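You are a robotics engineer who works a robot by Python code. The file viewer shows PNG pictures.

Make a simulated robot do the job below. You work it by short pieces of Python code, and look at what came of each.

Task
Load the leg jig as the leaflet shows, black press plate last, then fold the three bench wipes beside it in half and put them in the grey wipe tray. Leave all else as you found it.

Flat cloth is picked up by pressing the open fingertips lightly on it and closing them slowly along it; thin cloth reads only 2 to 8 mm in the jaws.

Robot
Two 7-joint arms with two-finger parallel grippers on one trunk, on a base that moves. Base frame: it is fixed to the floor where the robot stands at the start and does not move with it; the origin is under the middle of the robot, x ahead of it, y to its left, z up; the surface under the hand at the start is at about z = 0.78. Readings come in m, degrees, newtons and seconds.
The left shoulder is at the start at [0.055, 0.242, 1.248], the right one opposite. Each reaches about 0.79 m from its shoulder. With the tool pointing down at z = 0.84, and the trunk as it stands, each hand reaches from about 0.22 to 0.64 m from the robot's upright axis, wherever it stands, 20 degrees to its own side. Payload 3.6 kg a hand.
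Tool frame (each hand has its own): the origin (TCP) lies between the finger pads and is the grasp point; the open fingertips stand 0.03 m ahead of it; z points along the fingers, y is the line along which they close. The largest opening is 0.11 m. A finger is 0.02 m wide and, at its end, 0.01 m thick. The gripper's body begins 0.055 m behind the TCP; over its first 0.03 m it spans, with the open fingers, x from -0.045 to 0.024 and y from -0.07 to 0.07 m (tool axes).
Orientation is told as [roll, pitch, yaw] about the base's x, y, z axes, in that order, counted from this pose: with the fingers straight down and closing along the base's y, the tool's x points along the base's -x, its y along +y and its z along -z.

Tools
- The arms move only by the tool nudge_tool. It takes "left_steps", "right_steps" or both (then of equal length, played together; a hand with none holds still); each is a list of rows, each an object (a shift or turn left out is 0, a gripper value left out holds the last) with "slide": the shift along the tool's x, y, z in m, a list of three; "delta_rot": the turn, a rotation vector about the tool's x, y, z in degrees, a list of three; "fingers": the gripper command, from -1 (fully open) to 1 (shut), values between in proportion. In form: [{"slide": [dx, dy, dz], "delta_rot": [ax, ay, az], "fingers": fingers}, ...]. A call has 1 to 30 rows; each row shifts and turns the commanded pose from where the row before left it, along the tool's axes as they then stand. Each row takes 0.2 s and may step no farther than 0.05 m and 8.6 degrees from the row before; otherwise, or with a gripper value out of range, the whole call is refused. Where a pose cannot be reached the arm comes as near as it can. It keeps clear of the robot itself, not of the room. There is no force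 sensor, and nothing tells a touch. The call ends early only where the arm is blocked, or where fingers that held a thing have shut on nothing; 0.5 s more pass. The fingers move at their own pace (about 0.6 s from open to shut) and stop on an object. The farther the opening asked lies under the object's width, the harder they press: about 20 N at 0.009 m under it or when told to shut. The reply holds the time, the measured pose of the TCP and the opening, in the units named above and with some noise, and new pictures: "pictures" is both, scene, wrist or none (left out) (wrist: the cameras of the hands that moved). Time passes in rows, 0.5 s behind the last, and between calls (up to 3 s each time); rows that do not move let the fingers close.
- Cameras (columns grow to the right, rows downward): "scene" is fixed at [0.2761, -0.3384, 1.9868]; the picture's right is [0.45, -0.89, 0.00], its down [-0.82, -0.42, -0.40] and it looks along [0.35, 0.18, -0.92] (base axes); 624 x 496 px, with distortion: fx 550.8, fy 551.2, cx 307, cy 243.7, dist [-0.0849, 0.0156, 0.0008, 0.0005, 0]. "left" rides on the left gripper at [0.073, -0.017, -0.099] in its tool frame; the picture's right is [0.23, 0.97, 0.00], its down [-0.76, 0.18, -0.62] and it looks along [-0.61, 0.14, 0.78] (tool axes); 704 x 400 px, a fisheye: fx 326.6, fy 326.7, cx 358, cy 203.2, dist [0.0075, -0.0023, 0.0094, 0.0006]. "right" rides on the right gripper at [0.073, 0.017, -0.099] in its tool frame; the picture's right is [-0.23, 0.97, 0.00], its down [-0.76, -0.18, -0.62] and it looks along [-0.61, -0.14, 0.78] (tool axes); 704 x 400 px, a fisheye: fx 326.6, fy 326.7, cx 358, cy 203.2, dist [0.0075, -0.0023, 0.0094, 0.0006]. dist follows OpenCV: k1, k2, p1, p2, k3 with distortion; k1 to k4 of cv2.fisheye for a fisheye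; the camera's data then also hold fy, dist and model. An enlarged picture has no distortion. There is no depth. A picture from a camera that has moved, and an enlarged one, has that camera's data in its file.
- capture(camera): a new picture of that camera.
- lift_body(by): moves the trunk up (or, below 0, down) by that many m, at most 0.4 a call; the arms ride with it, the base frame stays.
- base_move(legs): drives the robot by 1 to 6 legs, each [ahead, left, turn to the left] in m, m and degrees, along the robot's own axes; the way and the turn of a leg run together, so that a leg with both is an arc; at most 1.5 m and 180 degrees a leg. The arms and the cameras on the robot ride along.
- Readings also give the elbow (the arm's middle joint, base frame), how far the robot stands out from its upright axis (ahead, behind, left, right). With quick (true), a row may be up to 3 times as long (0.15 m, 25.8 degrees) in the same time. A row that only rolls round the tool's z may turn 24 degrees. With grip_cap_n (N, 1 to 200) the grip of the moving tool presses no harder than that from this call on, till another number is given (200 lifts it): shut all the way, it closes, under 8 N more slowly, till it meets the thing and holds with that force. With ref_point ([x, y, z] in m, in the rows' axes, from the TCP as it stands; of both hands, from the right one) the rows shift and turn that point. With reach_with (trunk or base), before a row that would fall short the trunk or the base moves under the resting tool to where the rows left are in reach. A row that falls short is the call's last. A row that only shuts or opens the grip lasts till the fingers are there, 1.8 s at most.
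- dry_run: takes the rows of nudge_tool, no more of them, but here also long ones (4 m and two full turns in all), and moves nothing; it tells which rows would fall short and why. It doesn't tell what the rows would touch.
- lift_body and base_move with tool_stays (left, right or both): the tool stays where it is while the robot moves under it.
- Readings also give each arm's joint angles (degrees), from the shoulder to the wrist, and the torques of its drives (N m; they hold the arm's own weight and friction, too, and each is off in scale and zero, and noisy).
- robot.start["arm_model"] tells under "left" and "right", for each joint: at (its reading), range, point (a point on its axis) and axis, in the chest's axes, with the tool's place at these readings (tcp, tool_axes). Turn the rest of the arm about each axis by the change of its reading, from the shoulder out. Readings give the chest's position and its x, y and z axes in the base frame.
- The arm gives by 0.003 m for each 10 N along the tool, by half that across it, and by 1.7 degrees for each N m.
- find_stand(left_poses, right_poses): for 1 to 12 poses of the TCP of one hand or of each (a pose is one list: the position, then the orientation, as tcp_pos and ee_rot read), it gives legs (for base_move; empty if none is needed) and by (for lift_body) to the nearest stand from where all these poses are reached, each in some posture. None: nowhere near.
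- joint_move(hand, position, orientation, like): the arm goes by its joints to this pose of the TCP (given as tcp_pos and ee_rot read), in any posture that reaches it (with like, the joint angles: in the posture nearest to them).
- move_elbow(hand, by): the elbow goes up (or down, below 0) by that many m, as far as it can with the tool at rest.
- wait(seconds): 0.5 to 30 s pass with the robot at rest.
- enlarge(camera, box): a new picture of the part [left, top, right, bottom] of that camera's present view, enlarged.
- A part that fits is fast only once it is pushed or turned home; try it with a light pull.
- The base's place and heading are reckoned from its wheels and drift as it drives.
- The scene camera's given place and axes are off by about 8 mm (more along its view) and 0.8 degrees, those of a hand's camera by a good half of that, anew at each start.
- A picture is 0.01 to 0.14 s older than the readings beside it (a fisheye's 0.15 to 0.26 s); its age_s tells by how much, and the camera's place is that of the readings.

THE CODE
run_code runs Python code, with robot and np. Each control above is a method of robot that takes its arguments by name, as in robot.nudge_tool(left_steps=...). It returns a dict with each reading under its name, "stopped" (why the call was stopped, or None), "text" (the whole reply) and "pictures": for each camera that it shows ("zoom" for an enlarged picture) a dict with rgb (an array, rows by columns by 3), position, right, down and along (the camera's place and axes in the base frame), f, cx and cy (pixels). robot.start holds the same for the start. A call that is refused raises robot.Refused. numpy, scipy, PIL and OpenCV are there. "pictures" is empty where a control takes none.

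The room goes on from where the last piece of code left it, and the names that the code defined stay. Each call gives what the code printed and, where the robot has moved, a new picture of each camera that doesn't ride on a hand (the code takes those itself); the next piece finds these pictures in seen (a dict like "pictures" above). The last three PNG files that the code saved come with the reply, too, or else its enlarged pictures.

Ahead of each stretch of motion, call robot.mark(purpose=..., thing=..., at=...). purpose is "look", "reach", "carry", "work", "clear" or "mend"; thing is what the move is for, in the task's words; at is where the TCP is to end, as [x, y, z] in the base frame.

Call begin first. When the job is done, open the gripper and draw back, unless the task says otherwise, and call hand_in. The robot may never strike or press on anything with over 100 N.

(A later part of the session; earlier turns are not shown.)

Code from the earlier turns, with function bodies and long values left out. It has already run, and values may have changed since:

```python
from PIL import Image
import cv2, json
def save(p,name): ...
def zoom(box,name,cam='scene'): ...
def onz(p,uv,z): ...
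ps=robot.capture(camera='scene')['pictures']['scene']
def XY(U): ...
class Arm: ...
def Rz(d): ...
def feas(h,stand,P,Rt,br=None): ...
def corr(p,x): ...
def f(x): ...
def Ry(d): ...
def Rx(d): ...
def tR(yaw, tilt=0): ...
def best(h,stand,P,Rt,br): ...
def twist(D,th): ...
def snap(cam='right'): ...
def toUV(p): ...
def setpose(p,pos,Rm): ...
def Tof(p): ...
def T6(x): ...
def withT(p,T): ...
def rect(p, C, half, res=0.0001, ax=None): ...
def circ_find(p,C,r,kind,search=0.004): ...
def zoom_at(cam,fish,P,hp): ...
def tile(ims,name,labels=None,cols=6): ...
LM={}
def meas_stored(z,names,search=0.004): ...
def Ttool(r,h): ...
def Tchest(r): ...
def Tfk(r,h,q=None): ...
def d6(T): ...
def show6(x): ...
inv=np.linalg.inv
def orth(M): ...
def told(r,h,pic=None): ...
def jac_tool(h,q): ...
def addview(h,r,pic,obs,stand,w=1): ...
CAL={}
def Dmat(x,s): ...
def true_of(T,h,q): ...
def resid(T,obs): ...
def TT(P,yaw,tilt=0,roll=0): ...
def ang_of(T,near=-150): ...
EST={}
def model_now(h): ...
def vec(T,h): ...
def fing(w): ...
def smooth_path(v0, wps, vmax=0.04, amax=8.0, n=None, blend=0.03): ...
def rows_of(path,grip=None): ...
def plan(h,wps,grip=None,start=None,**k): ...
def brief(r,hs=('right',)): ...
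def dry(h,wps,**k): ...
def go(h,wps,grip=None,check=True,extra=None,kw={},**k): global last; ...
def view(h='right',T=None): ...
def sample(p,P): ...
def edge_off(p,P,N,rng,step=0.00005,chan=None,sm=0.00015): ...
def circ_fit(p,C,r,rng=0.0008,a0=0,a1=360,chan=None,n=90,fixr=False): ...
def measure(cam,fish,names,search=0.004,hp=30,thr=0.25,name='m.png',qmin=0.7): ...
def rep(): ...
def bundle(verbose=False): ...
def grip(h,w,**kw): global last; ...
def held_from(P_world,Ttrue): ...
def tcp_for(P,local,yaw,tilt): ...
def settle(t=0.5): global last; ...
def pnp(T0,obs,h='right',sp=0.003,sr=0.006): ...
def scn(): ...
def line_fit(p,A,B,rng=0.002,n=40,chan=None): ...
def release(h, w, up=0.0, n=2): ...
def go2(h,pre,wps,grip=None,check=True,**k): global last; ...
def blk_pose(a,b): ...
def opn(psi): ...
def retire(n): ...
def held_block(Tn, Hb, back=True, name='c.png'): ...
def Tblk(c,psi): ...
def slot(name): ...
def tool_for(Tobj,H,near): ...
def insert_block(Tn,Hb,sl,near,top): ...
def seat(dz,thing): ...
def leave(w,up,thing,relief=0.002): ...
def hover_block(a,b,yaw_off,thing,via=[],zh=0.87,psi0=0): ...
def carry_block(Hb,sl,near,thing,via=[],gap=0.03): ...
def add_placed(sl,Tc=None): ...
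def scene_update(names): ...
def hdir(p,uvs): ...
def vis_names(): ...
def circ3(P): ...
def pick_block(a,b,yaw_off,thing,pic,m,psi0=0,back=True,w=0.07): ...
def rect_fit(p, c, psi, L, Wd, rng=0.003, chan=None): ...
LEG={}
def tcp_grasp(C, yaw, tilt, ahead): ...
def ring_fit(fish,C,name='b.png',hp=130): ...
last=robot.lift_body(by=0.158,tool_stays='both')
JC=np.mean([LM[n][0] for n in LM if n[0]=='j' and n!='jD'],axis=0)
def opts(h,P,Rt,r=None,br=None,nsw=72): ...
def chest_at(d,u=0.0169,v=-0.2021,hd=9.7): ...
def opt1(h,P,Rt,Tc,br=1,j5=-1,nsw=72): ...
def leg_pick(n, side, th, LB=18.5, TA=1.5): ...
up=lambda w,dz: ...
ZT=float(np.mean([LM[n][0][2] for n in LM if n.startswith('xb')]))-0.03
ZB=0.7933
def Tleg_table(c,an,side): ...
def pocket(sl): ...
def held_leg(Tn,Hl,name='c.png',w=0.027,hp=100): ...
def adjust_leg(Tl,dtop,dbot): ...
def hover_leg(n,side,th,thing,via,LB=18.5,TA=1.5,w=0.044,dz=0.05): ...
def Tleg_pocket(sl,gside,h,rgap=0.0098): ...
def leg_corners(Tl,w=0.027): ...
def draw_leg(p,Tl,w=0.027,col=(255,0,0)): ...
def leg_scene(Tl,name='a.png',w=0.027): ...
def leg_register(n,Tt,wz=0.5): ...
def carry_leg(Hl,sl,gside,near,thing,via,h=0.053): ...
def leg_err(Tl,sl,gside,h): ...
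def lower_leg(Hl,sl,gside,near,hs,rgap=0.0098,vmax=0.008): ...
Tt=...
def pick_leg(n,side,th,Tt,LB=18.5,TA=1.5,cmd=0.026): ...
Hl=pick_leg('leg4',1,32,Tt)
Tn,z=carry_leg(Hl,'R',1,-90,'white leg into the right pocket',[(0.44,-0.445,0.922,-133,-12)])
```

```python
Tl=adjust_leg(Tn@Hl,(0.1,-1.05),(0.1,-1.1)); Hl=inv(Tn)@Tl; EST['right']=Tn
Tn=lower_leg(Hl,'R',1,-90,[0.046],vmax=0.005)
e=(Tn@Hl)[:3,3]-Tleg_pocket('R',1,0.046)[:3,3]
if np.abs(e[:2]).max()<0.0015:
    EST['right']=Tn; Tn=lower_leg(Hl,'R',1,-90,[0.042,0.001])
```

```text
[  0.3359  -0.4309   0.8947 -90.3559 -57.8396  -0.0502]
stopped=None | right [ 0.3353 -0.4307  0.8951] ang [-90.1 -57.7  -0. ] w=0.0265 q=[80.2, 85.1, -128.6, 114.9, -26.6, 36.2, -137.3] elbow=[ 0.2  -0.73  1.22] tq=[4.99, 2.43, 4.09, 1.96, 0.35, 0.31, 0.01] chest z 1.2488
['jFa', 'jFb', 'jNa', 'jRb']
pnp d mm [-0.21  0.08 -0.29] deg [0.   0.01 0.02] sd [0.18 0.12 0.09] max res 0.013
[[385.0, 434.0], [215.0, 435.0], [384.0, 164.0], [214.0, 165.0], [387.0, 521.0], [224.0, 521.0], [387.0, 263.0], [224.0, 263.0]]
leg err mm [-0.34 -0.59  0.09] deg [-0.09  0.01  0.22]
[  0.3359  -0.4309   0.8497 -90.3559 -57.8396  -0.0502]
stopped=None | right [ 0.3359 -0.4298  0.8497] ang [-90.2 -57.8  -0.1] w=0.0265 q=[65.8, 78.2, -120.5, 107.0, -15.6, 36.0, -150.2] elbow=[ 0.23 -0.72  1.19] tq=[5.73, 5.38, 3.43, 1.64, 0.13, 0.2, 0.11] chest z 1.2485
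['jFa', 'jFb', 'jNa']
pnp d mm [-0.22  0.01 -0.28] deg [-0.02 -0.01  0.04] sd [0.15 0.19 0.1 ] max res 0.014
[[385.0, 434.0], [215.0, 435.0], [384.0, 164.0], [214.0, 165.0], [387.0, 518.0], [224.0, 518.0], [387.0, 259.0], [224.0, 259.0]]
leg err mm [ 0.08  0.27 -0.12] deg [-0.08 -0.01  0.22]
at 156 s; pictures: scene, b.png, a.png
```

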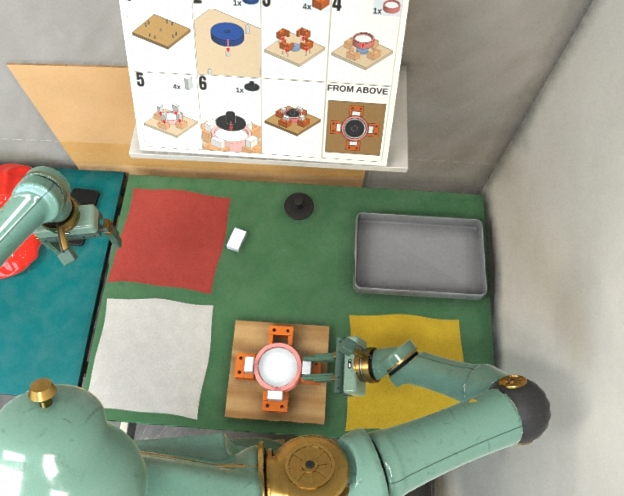

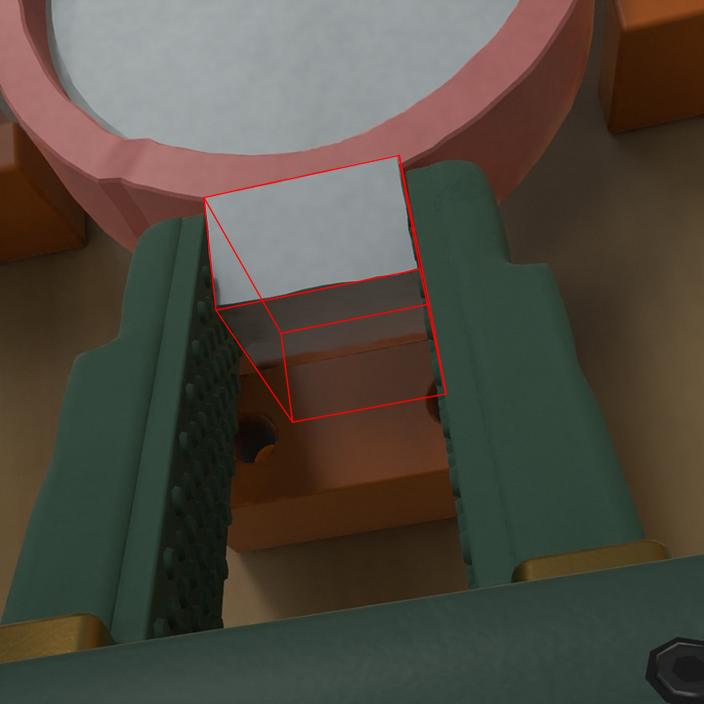

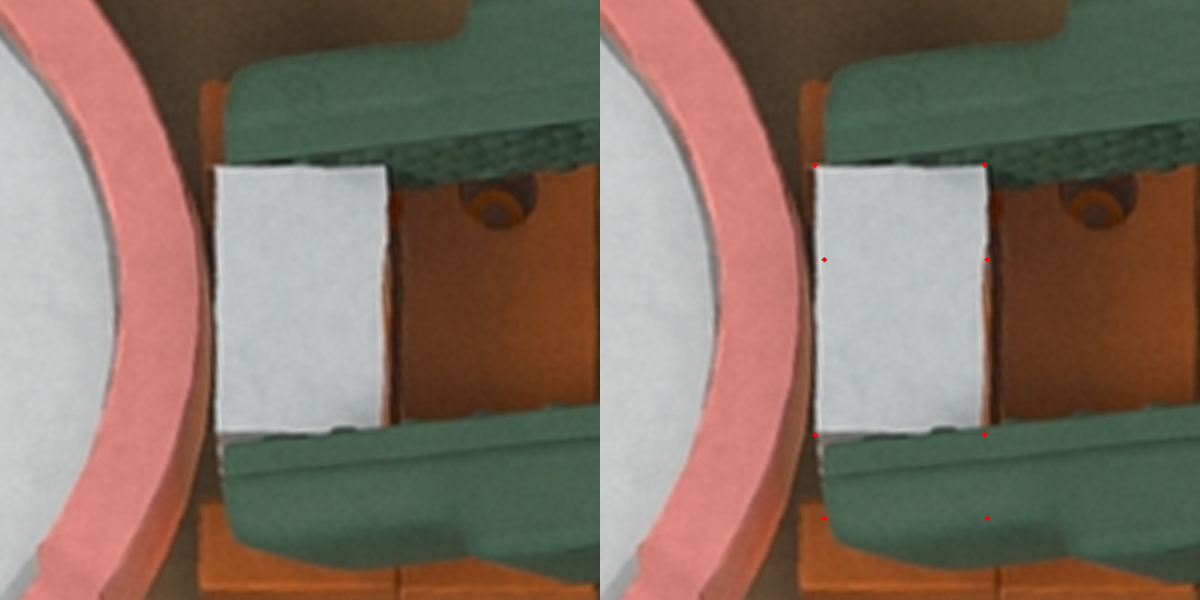

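```python
leave(0.042,0.03,'white leg in the right pocket',relief=0.0)
pic,fish,Tt,f_=hover_leg('leg1',-1,36,'white leg for the far pocket',[(0.36,-0.415,0.905,-98,-48),(0.50,-0.30,0.90,-150,-24)],w=0.040,TA=4.2)
```

```text
stopped=None | right [ 0.3365 -0.4299  0.8792] ang [-90.  -57.7   0. ] w=0.0425 q=[71.0, 82.8, -121.3, 112.3, -23.7, 35.7, -140.8] elbow=[ 0.21 -0.72  1.21] tq=[5.1, 3.64, 4.31, 1.65, 0.4, 0.5, 0.01] chest z 1.2484
18 every row is in reach
stopped=None | right [ 0.6068 -0.2118  0.8634] ang [-196.9  -35.8   -0.2] w=0.0395 q=[80.9, 11.9, -112.4, 73.5, -160.0, 81.6, 86.3] elbow=[ 0.41 -0.42  1.16] tq=[16.89, -0.24, 5.8, -0.24, -0.56, -0.05, 0.07] chest z 1.2491
(array([ 0.6385, -0.2216,  0.7951]), np.float64(-16.541442420420164), np.float64(0.05068740452799888), np.float64(0.030318932635769198), [1.0, 1.0, 1.0, 1.0]) [array([ 0.6374, -0.2216,  0.7961]), -16.52587127685547]
at 162 s; pictures: scene, a.png, b.png
```

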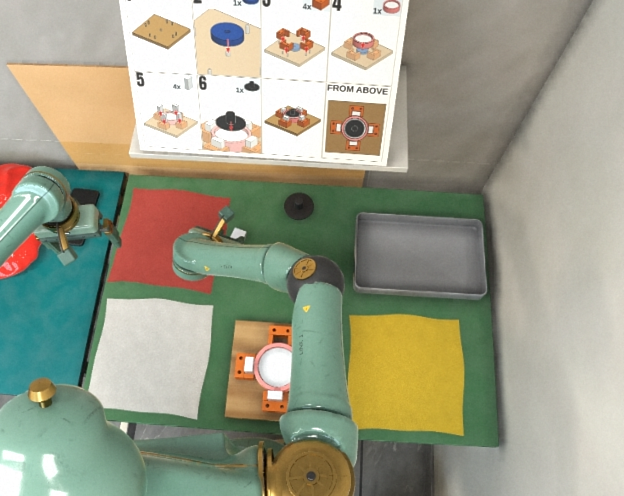

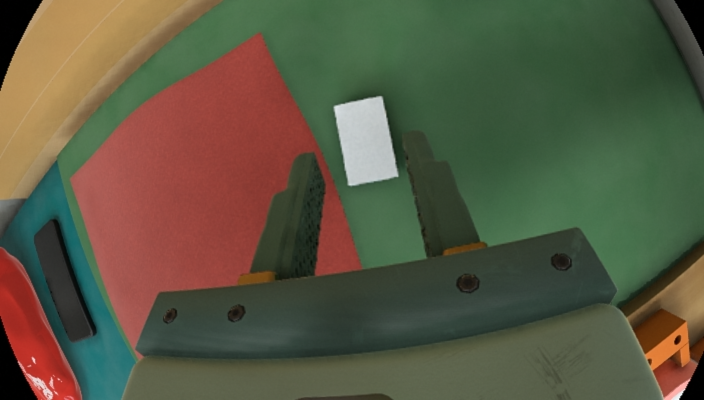

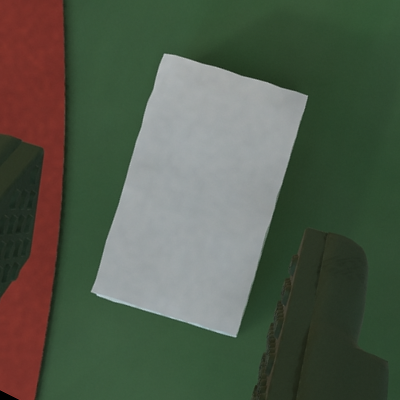

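```python
Hl=pick_leg('leg1',-1,36,Tt,TA=4.2)
Tn,z=carry_leg(Hl,'F',1,-180,'white leg into the far pocket',[(0.535,-0.27,0.915,-189,8)])
```

```text
leg seen off by [0.93 0.03 0.  ] -0.022829202218861866 (np.float64(0.050406722485623244), np.float64(0.030164109212181423), [1.0, 1.0, 1.0, 1.0])
stopped=None | right [ 0.6078 -0.2116  0.8141] ang [-196.8  -35.8   -0.2] w=0.0395 q=[77.7, 7.0, -119.1, 63.9, -155.8, 72.1, 92.2] elbow=[ 0.4  -0.4   1.14] tq=[16.84, -1.43, 4.95, -0.91, -0.45, -0.15, 0.03] chest z 1.2492
leg seen off by [0.78 0.39 0.  ] -0.10410232871850411 (np.float64(0.05050038499385468), np.float64(0.03016284005236097), [1.0, 1.0, 1.0, 1.0])
[   0.6067   -0.2128    0.8138 -196.7261  -35.8442   -0.1288] [   0.6065   -0.2125    0.8135 -196.5259  -36.        0.    ]
stopped=None | right [ 0.6076 -0.2116  0.8143] ang [-196.3  -35.9    0.2] w=0.0266 q=[77.8, 7.0, -119.2, 63.9, -155.8, 72.2, 91.9] elbow=[ 0.4  -0.39  1.14] tq=[16.56, -1.8, 4.82, -0.4, -0.51, -0.02, 0.1] chest z 1.2492
[   0.4226   -0.3475    0.9033 -180.0008   54.1553    0.2131]
17 every row is in reach
stopped=None | right [ 0.4222 -0.3477  0.9028] ang [-180.    53.8   -0. ] w=0.0264 q=[83.5, 30.2, -116.1, 69.8, -89.2, 117.0, 1.5] elbow=[ 0.4  -0.52  1.18] tq=[15.73, 0.03, 4.97, -0.63, 0.4, 0.58, 0.04] chest z 1.2492
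{'jFa': [-1.38, 0.01], 'jFb': [-1.32, -0.19], 'jLb': [-1.16, 0.1], 'jRa': [-0.83, -0.03]}
Xr mm [-2.59 -0.68 -3.88] deg [0.32 0.28 0.07] q [-0.08  0.21 -0.12 -0.08  0.2  -0.12 -0.06] D [-0.      0.0016  0.0042] B [-0.0008 -0.0009 -0.0002  0.0048  0.0045]
e mm [ 0.47 -0.24 -0.54] deg [-0.05 -0.04  0.01] true [ 0.423  -0.3479  0.9024] {'jFa': [-0.03, 0.03], 'jFb': [-0.03, -0.05], 'jLb': [0.01, -0.01], 'jRa': [0.05, 0.04]}
[[434.0, 214.0], [435.0, 384.0], [164.0, 215.0], [165.0, 385.0], [460.0, 335.0], [460.0, 498.0], [202.0, 335.0], [202.0, 498.0]]
leg err mm [ 0.7  -0.4  -1.04] deg [ 0.02 -0.37 -0.2 ]
at 169 s; pictures: scene, c.png, b.png, a.png
```

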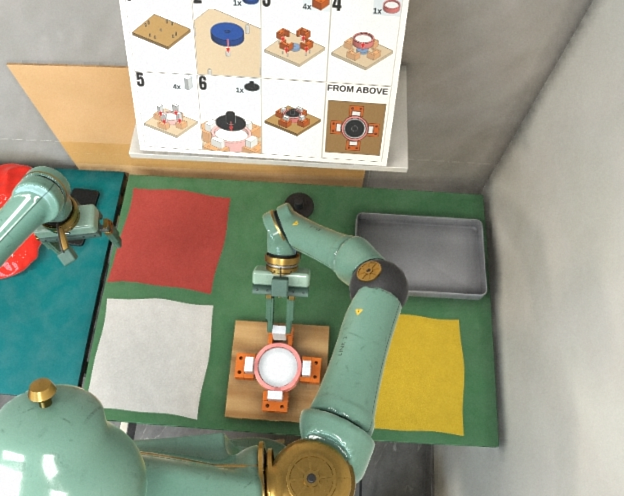

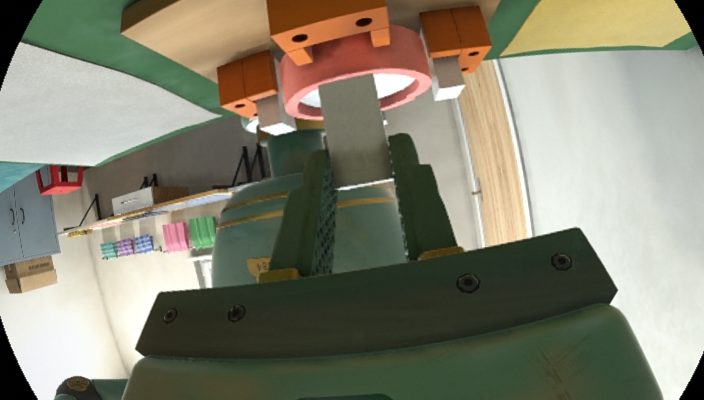

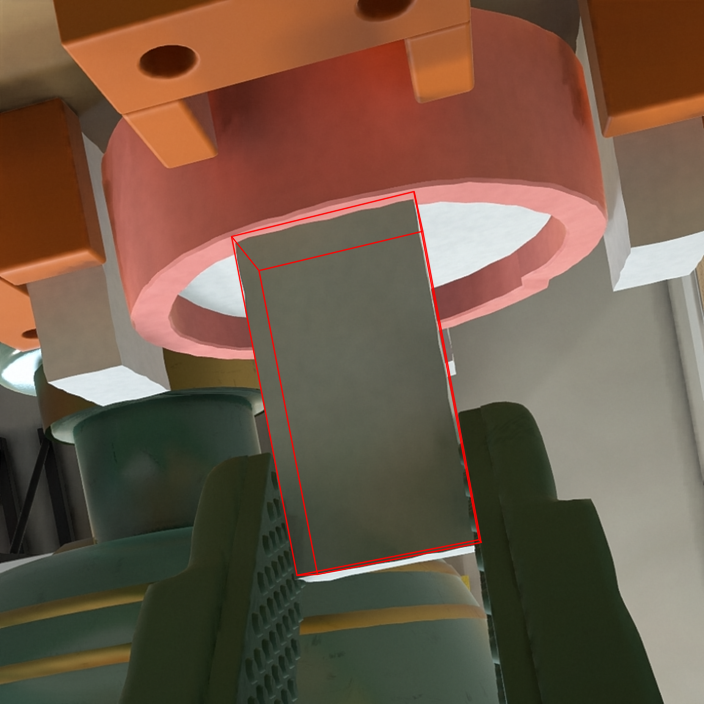

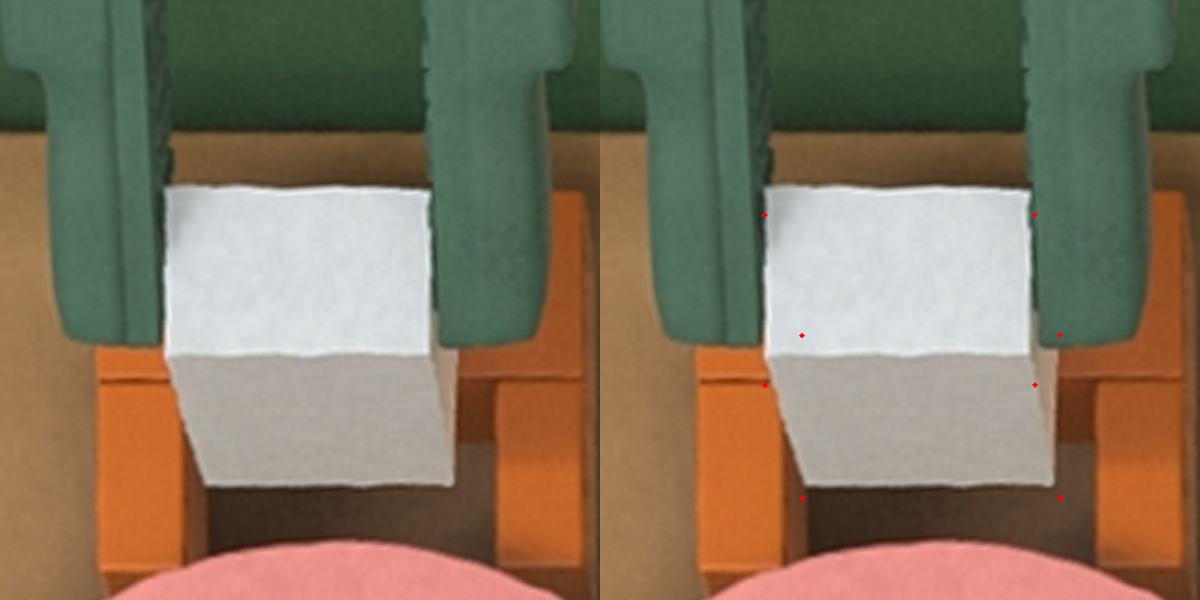

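```python
Tl=adjust_leg(Tn@Hl,(2.65,0.1),(1.0,0.1)); Tl[2,3]+=0.001; Hl=inv(Tn)@Tl; EST['right']=Tn
Tn=lower_leg(Hl,'F',1,-180,[0.046],vmax=0.005)
```

```text
[   0.4196   -0.3475    0.8958 -179.9924   52.2646    0.2021]
stopped=None | right [ 0.419  -0.3472  0.8958] ang [-179.7   52.6   -0. ] w=0.0264 q=[82.8, 30.6, -115.6, 71.0, -89.6, 114.8, 3.3] elbow=[ 0.4  -0.52  1.17] tq=[15.42, 0.9, 5.78, -0.58, 0.48, 0.47, 0.07] chest z 1.2492
['jFa', 'jLb', 'jRa']
pnp d mm [ 0.61 -0.2  -0.46] deg [-0.   -0.05  0.04] sd [0.1  0.09 0.11] max res 0.015
[[434.0, 214.0], [435.0, 384.0], [164.0, 215.0], [165.0, 385.0], [459.0, 340.0], [460.0, 502.0], [201.0, 341.0], [201.0, 503.0]]
leg err mm [-0.06 -0.1  -0.29] deg [0.09 0.35 0.03]
at 171 s; pictures: scene, b.png, a.png
```

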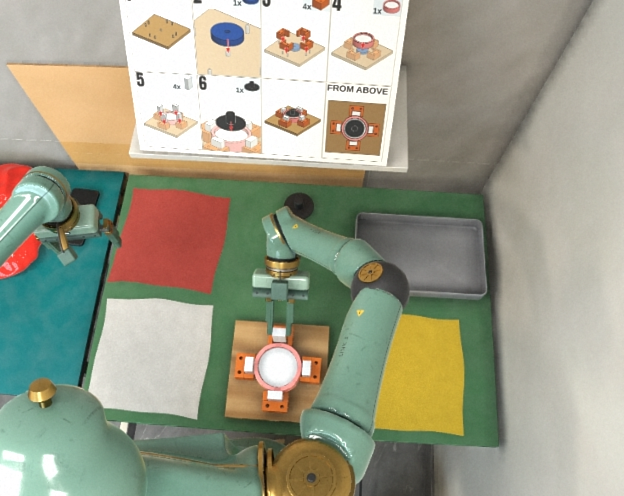

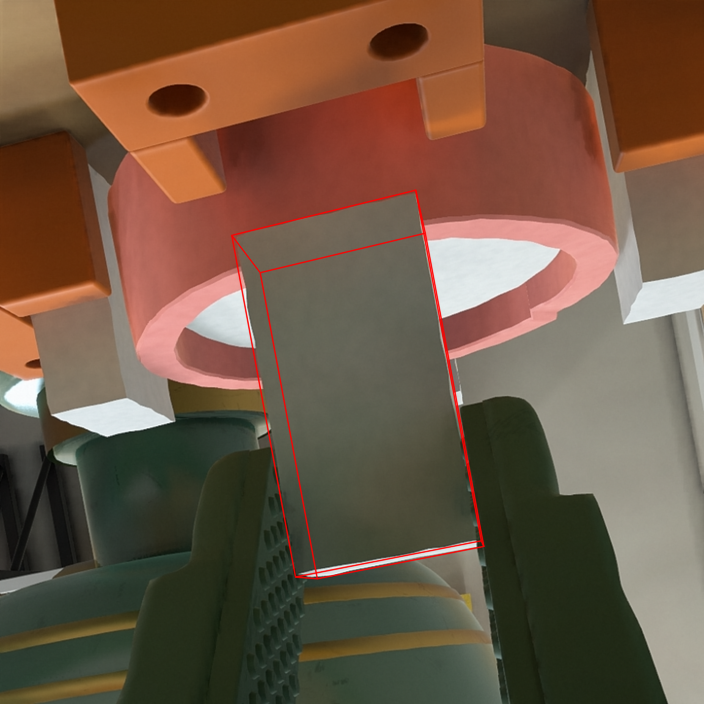

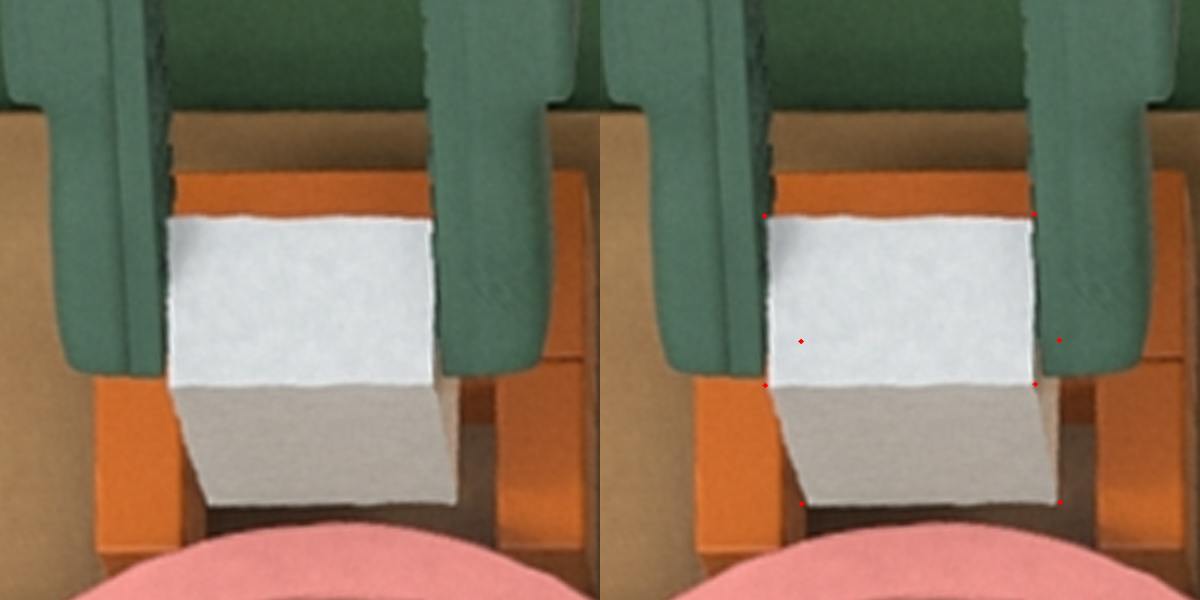

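```python
EST['right']=Tn; Tn=lower_leg(Hl,'F',1,-180,[0.001])
```

```text
[   0.4196   -0.3475    0.8508 -179.9924   52.2646    0.2021]
stopped=None | right [ 0.419  -0.3473  0.8516] ang [-179.8   52.3   -0.1] w=0.0264 q=[77.5, 26.8, -116.1, 62.7, -89.9, 112.4, -0.1] elbow=[ 0.4  -0.5   1.15] tq=[15.39, 0.3, 4.45, -0.5, 0.33, 0.28, 0.01] chest z 1.2492
[]
[[434.0, 214.0], [435.0, 384.0], [164.0, 215.0], [165.0, 385.0], [459.0, 332.0], [460.0, 495.0], [200.0, 333.0], [201.0, 496.0]]
leg err mm [-0.  0.  0.] deg [ 0.  0. -0.]
at 173 s; pictures: scene, b.png, a.png
```

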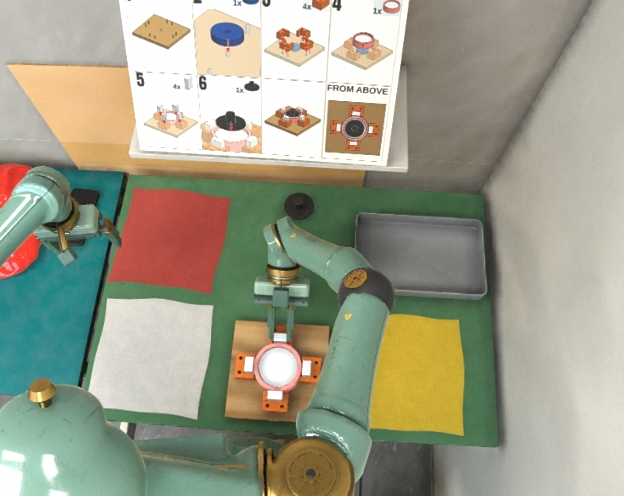

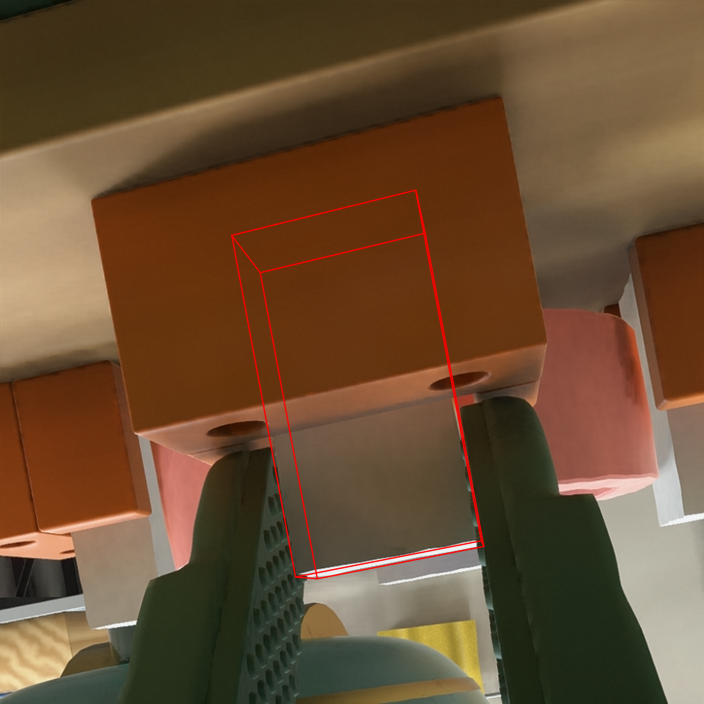

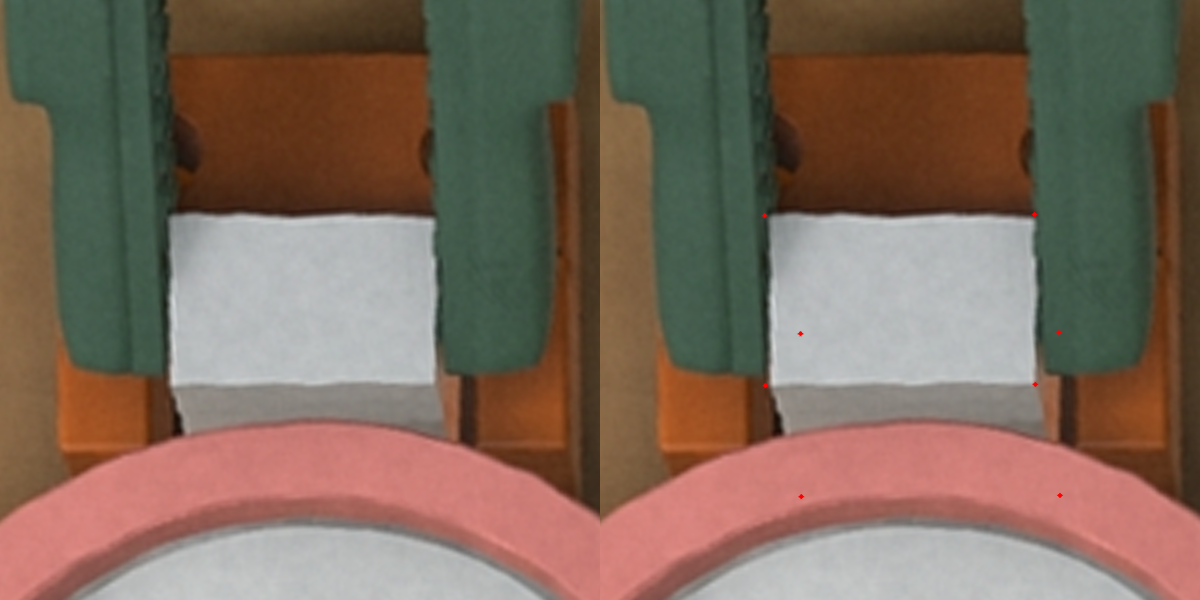

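```python
KN=np.array([0.7405,-0.363,0.8128]); Tc=Tchest(last)
for tl in (-28,-32,-36):
    s=''
    for y in (-200,-190,-180,-170,-160,-150):
        P=tcp_grasp(KN-[0,0,0.010],y,tl,0.020); o=opt1('right',P,tR(y,tl),Tc); s+='  %d:%s'%(y,'--' if o is None else '%d %s'%(o[0],np.round(o[1][3:]).astype(int).tolist()))
    print(tl,s)
s=''
for y in (-180,-150,-135,-120,-105,-90):
    P=tcp_grasp([JC[0],JC[1],0.849],y,-32,0.020); o=opt1('right',P,tR(y,-32),Tc); s+='  %d:%s'%(y,'--' if o is None else '%d %s %s'%(o[0],np.round(o[1][3:]).astype(int).tolist(),np.round(o[2],2)))
print(s)
ztz=withT(zoom([340,195,500,315],'c.png'),CAL['Tsc'])
print('tray rim',onz(ztz,[(85,85),(300,97),(535,111),(554,130),(571,390),(550,403),(300,387),(80,373),(55,350),(63,105)],0.823))
print('floor far foot',onz(ztz,[(100,120),(500,140)],0.782))
```

```text
-28   -200:--  -190:20 [23, -136, 51, 31]  -180:26 [28, -131, 48, 20]  -170:26 [29, -122, 46, 5]  -160:22 [25, -110, 44, -15]  -150:--
-32   -200:20 [23, -111, 45, 56]  -190:30 [33, -120, 42, 51]  -180:34 [36, -119, 38, 39]  -170:34 [37, -107, 33, 22]  -160:31 [34, -115, 39, -6]  -150:24 [26, -98, 40, -32]
-36   -200:28 [31, -132, 48, 66]  -190:32 [38, -132, 41, 63]  -180:33 [42, -130, 36, 52]  -170:40 [42, -122, 31, 34]  -160:37 [40, -120, 34, 2]  -150:30 [33, -99, 34, -28]
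  -180:--  -150:--  -135:--  -120:1 [136, -162, 65, -17] [ 0.12 -0.68  1.06]  -105:11 [132, -148, 43, -8] [ 0.23 -0.7   1.15]  -90:16 [128, -127, 45, -38] [ 0.24 -0.7   1.15]
tray rim [[ 0.7119 -0.5149  0.823 ]
 [ 0.7123 -0.6466  0.823 ]
 [ 0.7122 -0.7898  0.823 ]
 [ 0.7001 -0.8006  0.823 ]
 [ 0.5336 -0.8001  0.823 ]
 [ 0.5249 -0.7875  0.823 ]
 [ 0.5252 -0.6438  0.823 ]
 [ 0.5254 -0.5167  0.823 ]
 [ 0.5386 -0.5018  0.823 ]
 [ 0.6973 -0.5018  0.823 ]]
floor far foot [[ 0.7085 -0.5283  0.782 ]
 [ 0.7112 -0.7797  0.782 ]]
at 173 s; pictures: c.png
```

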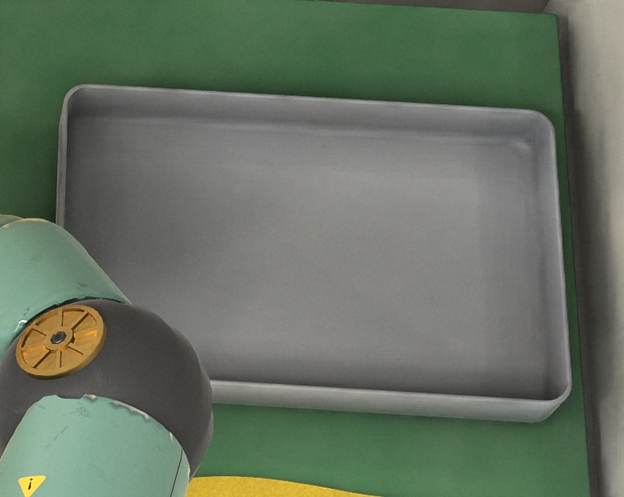

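```python
leave(0.042,0.03,'white leg in the far pocket',relief=0.0)
Gp=np.r_[tcp_grasp(KN-[0,0,0.010],-172,-32,0.020),-172,-32,0]; print(Gp)
wps=[(0.47,-0.35,0.895,-179,40),(0.65,-0.365,0.885,-174,-15),up(Gp,0.045)]
t=dry('right',wps+[Gp],blend=0.05)
if 'short' not in t:
    robot.mark(purpose='reach',thing='black press plate',at=[float(x) for x in XY(Gp[:3])])
    go('right',wps,grip=0.046,blend=0.05); settle()
    pic,fish,Tt=view(); save(pic,'a.png')
    z=zoom_at('right',fish,KN-[0,0,0.02],90); Cp,rp,qp=circ_fit(z,[KN[0],KN[1],0.784],0.036,rng=0.003); print(Cp,rp,qp)
    im,P=rect(z,KN,0.02,0.0001); im=np.clip(im*2.0,0,255).astype(np.uint8); cv2.circle(im,(200,200),105,(255,0,0),1); Image.fromarray(im).save('b.png')
    zs=zoom_at('scene',scn(),JC,60); save(zs,'c.png')
```

```text
stopped=None | right [ 0.4184 -0.3474  0.8808] ang [-179.7   52.2   -0.1] w=0.0423 q=[81.1, 29.7, -115.6, 69.0, -89.9, 113.5, 2.8] elbow=[ 0.4  -0.52  1.16] tq=[15.46, 0.26, 4.98, -0.63, 0.46, 0.59, 0.01] chest z 1.2492
[   0.73     -0.3645    0.8198 -172.      -32.        0.    ]
14 every row is in reach
stopped=None | right [ 0.7307 -0.3641  0.8658] ang [-171.7  -31.8    0.4] w=0.0464 q=[77.6, 27.5, -101.6, 50.8, -124.7, 43.9, 30.0] elbow=[ 0.4  -0.5   1.15] tq=[18.35, 0.79, 5.21, -1.06, -0.35, -0.57, 0.08] chest z 1.2492
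[ 0.7399 -0.3625  0.784 ] 0.037002344836555415 0.45555555555555555
at 179 s; pictures: scene, a.png, b.png, c.png
```

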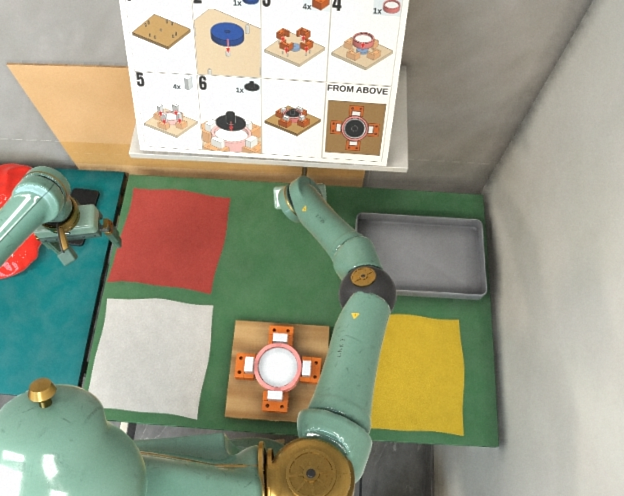

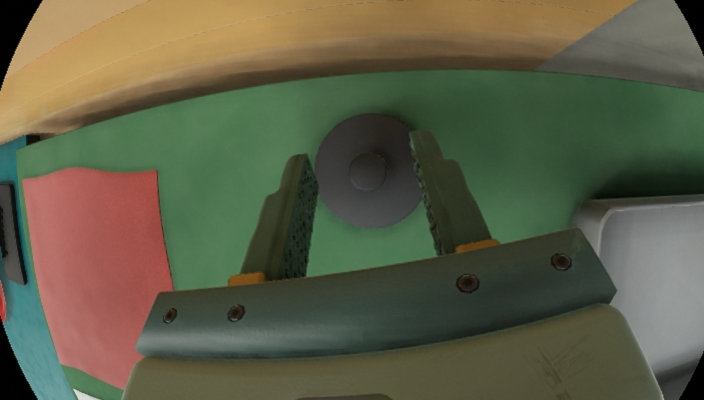

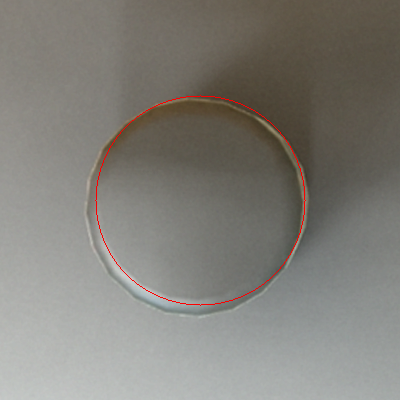

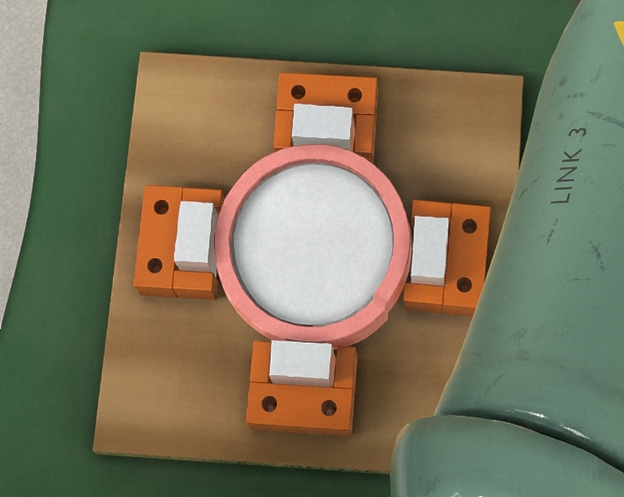

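```python
KN=KN+[-0.0007,0.0003,0]; EST['right']=Tt
Gp=np.r_[tcp_grasp(KN-[0,0,0.010],-172,-32,0.020),-172,-32,0]
go('right',[Gp],vmax=0.015); grip('right',0.008); settle(); print(last['right_gripper_width'])
pic,fish,Tt=view(); z=zoom_at('right',fish,KN-[0,0,0.02],90)
Cp,rp,qp=circ_fit(z,[KN[0],KN[1],ZT+0.003],0.0365,rng=0.003); print(Cp,rp,qp)
Tp=np.eye(4); Tp[:3,:3]=Rz(-172); Tp[:3,3]=[Cp[0],Cp[1],ZT]; Hp=inv(Tt)@Tp; print(Hp); save(z,'b.png')
def Tplate(h): 
    T=np.eye(4); T[:3,:3]=Rz(-90); T[:3,3]=[RCEN[0],RCEN[1],ZB+0.012+0.020+h]; return T
Ci,ri,qi=circ_fit(zs,[JC[0],JC[1],ZB+0.042],0.042,rng=0.002); Co,ro,qo=circ_fit(zs,[JC[0],JC[1],ZB+0.042],0.050,rng=0.0015); print(Ci,ri,qi,Co,ro,qo,JC); RCEN=(Ci+Co)/2
Wh=tool_for(Tplate(0.03),Hp,-90); Wf=tool_for(Tplate(0.0),Hp,-90); print(Wh); v=vec(Tt,'right')
wps=[(v[0]-0.01,v[1],0.875,*v[3:]),(0.52,-0.355,0.905,-130,-24),(0.40,-0.357,0.905,-100,-30),Wh]
t=dry('right',wps+[Wf],blend=0.04)
if 'short' not in t and abs(last['right_gripper_width']-0.0215)<0.003:
    robot.mark(purpose='carry',thing='black press plate into the ring',at=[float(x) for x in XY(Wf[:3])])
    go('right',wps,blend=0.04); settle(); pic,fish,Tt=view(); save(pic,'a.png')
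    m=measure('right',fish,[n for n in LM if n[0]=='j' and n!='jD'],search=0.005,name=None); print(resid(Tof(fish),m)); Tn=pnp(Tt,m,sp=0.001,sr=0.002)
    pic,fish,_=view(T=Tn); C=(Tn@Hp)[:3,3]+[0,0,0.003]; z=zoom_at('right',fish,C,100); save(z,'c.png'); print(C,circ_fit(z,C,0.0365,rng=0.003),RCEN)
```

```text
stopped=None | right [ 0.7294 -0.3631  0.8205] ang [-172.1  -32.3   -0.3] w=0.0464 q=[71.5, 22.2, -99.0, 39.4, -120.8, 37.4, 25.8] elbow=[ 0.39 -0.48  1.12] tq=[18.09, 0.65, 4.05, -1.02, -0.15, -0.53, -0.01] chest z 1.2492
stopped=None | right [ 0.7292 -0.3631  0.8207] ang [-172.1  -32.2   -0.4] w=0.0207 q=[71.5, 22.2, -98.9, 39.5, -120.7, 37.4, 25.7] elbow=[ 0.39 -0.48  1.12] tq=[17.47, 0.82, 4.14, -0.84, -0.1, -0.52, 0.0] chest z 1.2492
0.0207
[ 0.74   -0.3617  0.7821] 0.03751441446974731 0.6333333333333333
[[-0.8454  0.0013  0.5342 -0.0128]
 [-0.0015  1.     -0.0049 -0.0007]
 [-0.5342 -0.005  -0.8454  0.0407]
 [ 0.      0.      0.      1.    ]]
[ 0.3367 -0.3468  0.8353] 0.04198133982141785 0.5777777777777777 [ 0.3359 -0.3473  0.8353] 0.050239202020405514 0.37777777777777777 [ 0.336  -0.3472  0.8228]
[  0.3372  -0.358    0.8965 -90.0888 -32.2871  -0.332 ]
15 every row is in reach
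stopped=None | right [ 0.3364 -0.3578  0.897 ] ang [-90.6 -32.1  -0.8] w=0.0207 q=[83.4, 72.5, -121.7, 132.4, -123.1, 36.3, -27.7] elbow=[ 0.27 -0.7   1.21] tq=[7.88, 1.03, 4.57, 2.42, 0.02, -0.53, 0.06] chest z 1.249
{'jFa': [-0.23, -0.27], 'jFb': [-0.08, -0.24], 'jLa': [-0.05, 0.02], 'jLb': [-0.07, 0.07], 'jNa': [0.01, 0.13], 'jNb': [-0.03, 0.08]}
pnp d mm [0.26 0.41 0.05] deg [ 0.19 -0.15 -0.  ] sd [0.22 0.18 0.11] max res 0.11
[ 0.3366 -0.347   0.8581] (array([ 0.3368, -0.3471,  0.8581]), np.float64(0.037551252502279545), 0.7) [ 0.3363 -0.3471  0.8353]
at 185 s; pictures: scene, b.png, a.png, c.png
```

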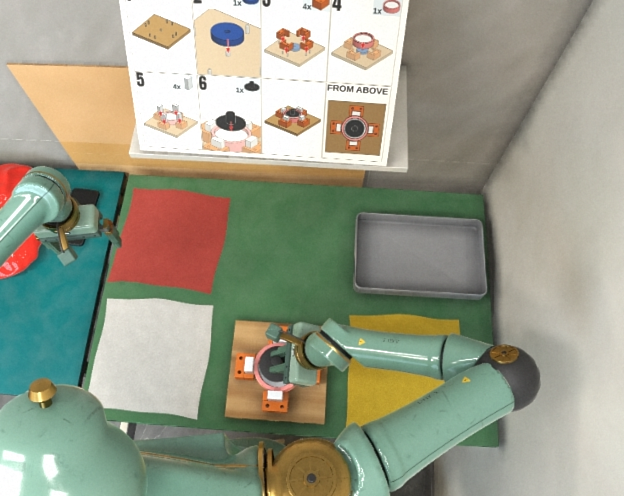

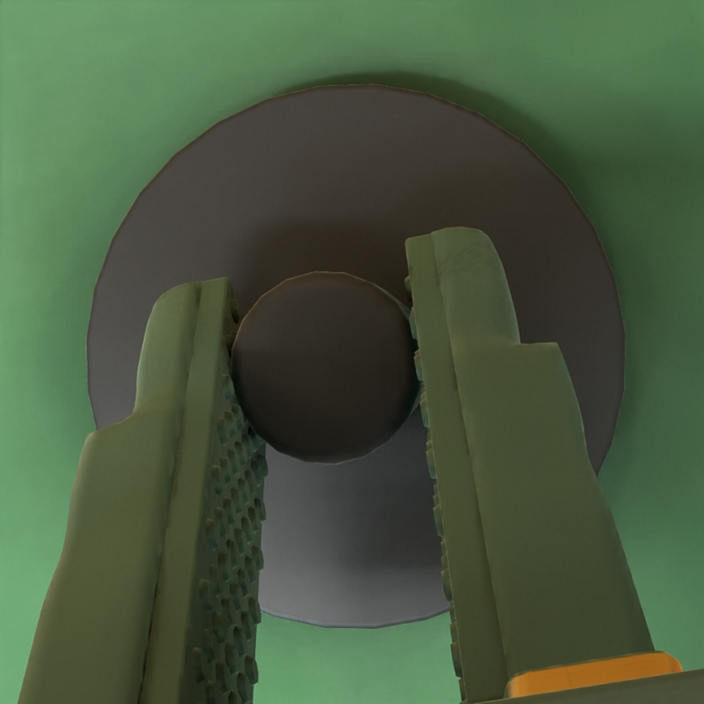

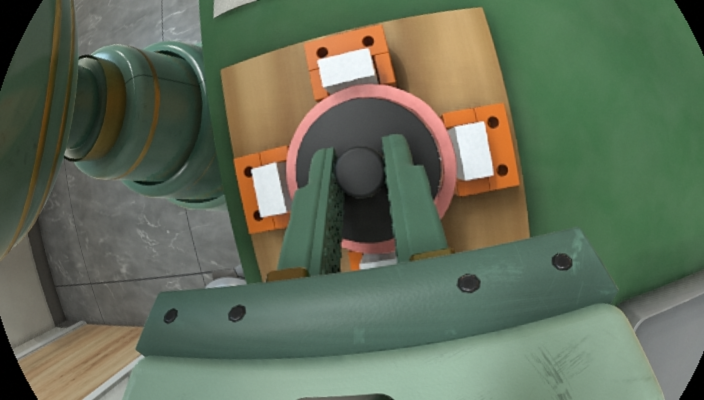

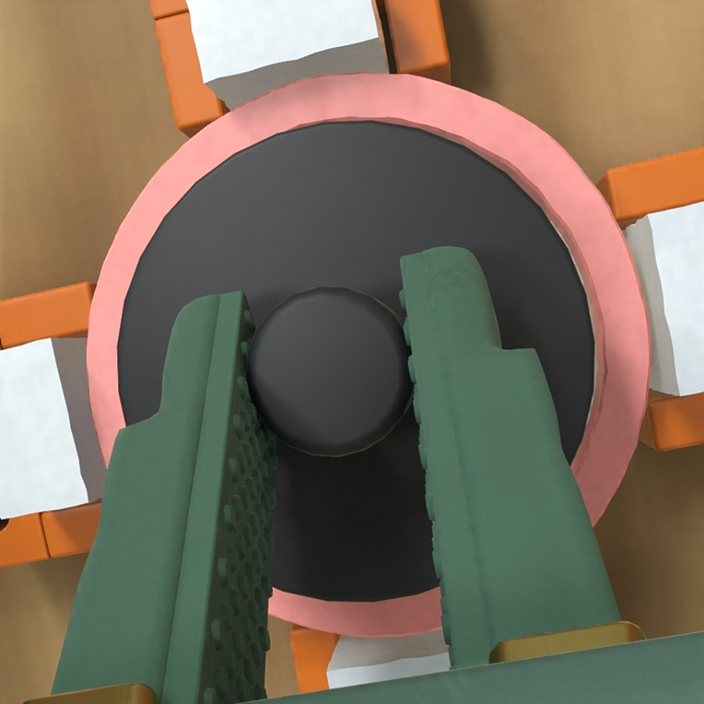

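```python
EST['right']=Tn; Wf=tool_for(Tplate(-0.001),Hp,-90)
go('right',[up(Wf,0.018),Wf],vmax=0.006,blend=0.002); settle(); brief(last)
pic,fish,Tt=view(); save(pic,'a.png')
m=measure('right',fish,[n for n in LM if n[0]=='j' and n!='jD'],search=0.005,name=None); Tn=pnp(Tt,m,sp=0.001,sr=0.002)
pic,fish,_=view(T=Tn); C=(Tn@Hp)[:3,3]+[0,0,0.003]; z=zoom_at('right',fish,C,100); save(z,'c.png'); print(C-[0,0,0.003],Tplate(0)[:3,3],circ_fit(z,C,0.0372,rng=0.002))
```

```text
stopped=None | right [ 0.3367 -0.3579  0.8666] ang [-89.6 -32.6   0.3] w=0.0207 q=[78.0, 69.8, -121.6, 127.9, -126.3, 30.9, -25.6] elbow=[ 0.28 -0.69  1.19] tq=[6.13, 1.81, 3.49, 1.76, -0.15, -0.29, 0.07] chest z 1.249
stopped=None | right [ 0.3368 -0.358   0.8659] ang [-89.6 -32.6   0.2] w=0.0207 q=[77.9, 69.7, -121.6, 127.8, -126.4, 30.8, -25.5] elbow=[ 0.28 -0.69  1.19] tq=[6.15, 2.04, 3.28, 2.34, 0.04, -0.24, 0.09] chest z 1.249
pnp d mm [-0.    0.01  0.06] deg [ 0.02  0.   -0.16] sd [0.16 0.14 0.16] max res 0.12
[ 0.3365 -0.3473  0.8245] [ 0.3363 -0.3471  0.8253] (array([ 0.3367, -0.3474,  0.8275]), np.float64(0.037541300668096564), 0.7333333333333333)
at 188 s; pictures: scene, a.png, c.png
```

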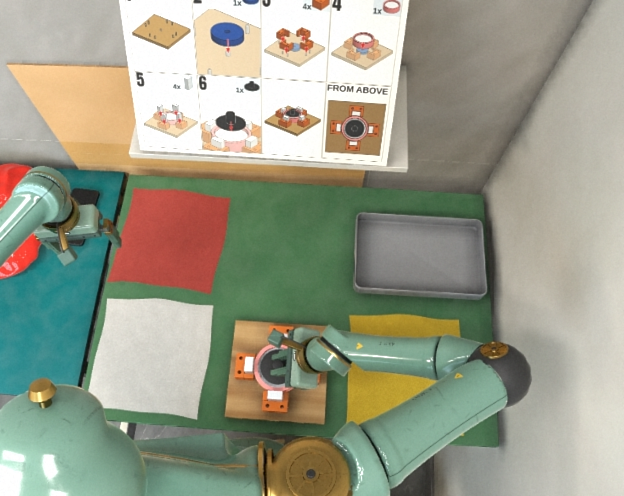

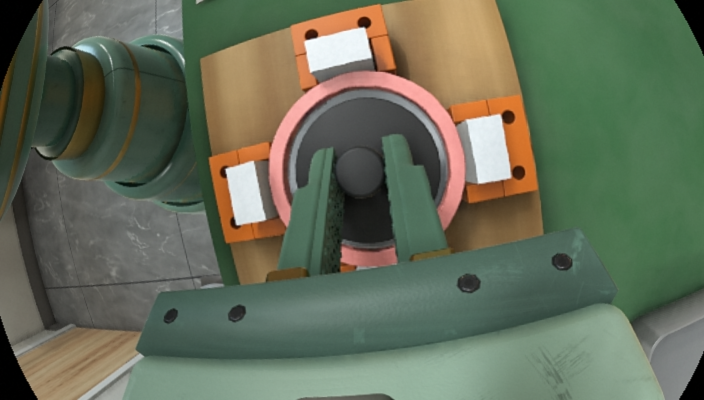

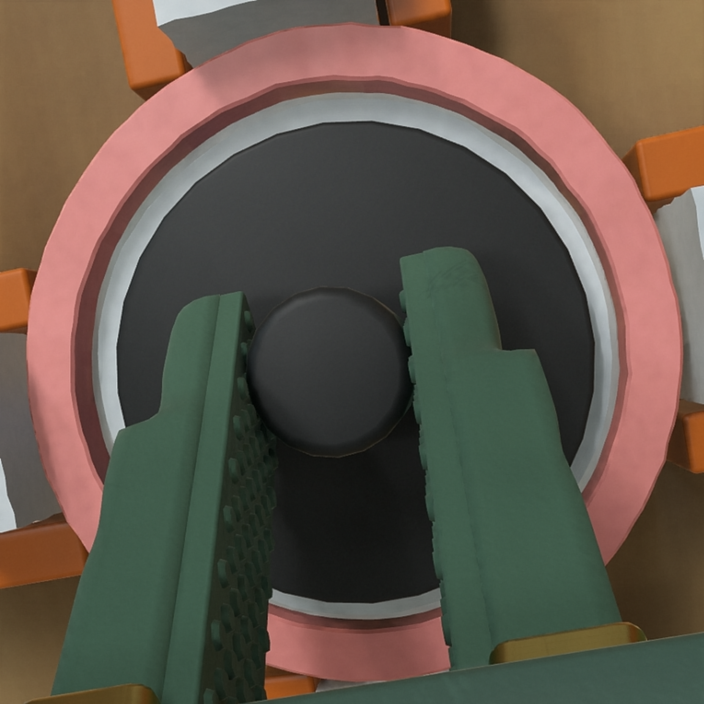

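```python
leave(0.045,0.04,'black press plate',relief=0.0)
def outline(col,C,name=None,half=0.17,p=None):
    z=zoom_at('scene',scn(),np.r_[C,ZT],90) if p is None else p; im,P=rect(z,np.r_[C,ZT+0.002],half,0.0005); f=im.astype(float)+1; R_,G_,B_=f[...,0],f[...,1],f[...,2]
    mk={'red':(R_>1.5*G_)&(R_>1.5*B_)&(G_<1.35*B_),'yellow':(R_>1.8*B_)&(G_>0.65*R_)&(G_<R_)&(B_<0.45*G_),'white':(f.min(2)>0.8*f.max(2))&(G_>130)}[col].astype(np.uint8)
    mk=cv2.morphologyEx(mk,cv2.MORPH_OPEN,np.ones((3,3),np.uint8)); n_,lab,stt,cen=cv2.connectedComponentsWithStats(mk); k=1+stt[1:,4].argmax(); mk=(lab==k).astype(np.uint8)
    ct=max(cv2.findContours(mk,cv2.RETR_EXTERNAL,cv2.CHAIN_APPROX_NONE)[0],key=len)[:,0]; Q=P[ct[:,1],ct[:,0]][:,:2]
    cor=np.array([Q[(Q@s).argmax()] for s in ([1,1],[1,-1],[-1,-1],[-1,1])]); cv2.polylines(im,[ct],True,(0,0,255),1)
    return Q,cor,P[mk>0][:,:2].mean(0),mk.sum()*0.0005**2,im
OUT={}; ims=[]
for col,C in (('white',(0.35,-0.055)),('red',(0.63,-0.055))):
    OUT[col]=outline(col,C); print(col,OUT[col][1:4]); ims.append(OUT[col][4])
tile(ims,'a.png',cols=2)
p0=withT(toUV(ps),CAL['Tsc']); OUT['yellow']=outline('yellow',(0.35,-0.62),p=p0); print(OUT['yellow'][1:4]); Image.fromarray(OUT['yellow'][4]).save('b.png')
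```

```text
stopped=None | right [ 0.3361 -0.3577  0.9056] ang [-89.5 -32.6   0.3] w=0.0447 q=[83.0, 74.0, -120.1, 133.7, -122.8, 37.2, -29.3] elbow=[ 0.26 -0.7   1.21] tq=[6.96, 1.01, 4.93, 2.55, 0.17, -0.56, 0.0] chest z 1.249
white (array([[ 0.4742,  0.0638],
       [ 0.4748, -0.1847],
       [ 0.2227, -0.1822],
       [ 0.2627,  0.0638]]), array([ 0.3545, -0.0637]), np.float64(0.061077))
red (array([[ 0.7652,  0.0563],
       [ 0.7522, -0.1908],
       [ 0.5018, -0.1752],
       [ 0.5148,  0.0723]]), array([ 0.6374, -0.0626]), np.float64(0.06178525))
(array([[ 0.4693, -0.4982],
       [ 0.4748, -0.7408],
       [ 0.2297, -0.7448],
       [ 0.2297, -0.5002]]), array([ 0.3536, -0.6231]), np.float64(0.06058225))
at 190 s; pictures: scene, a.png, b.png
```

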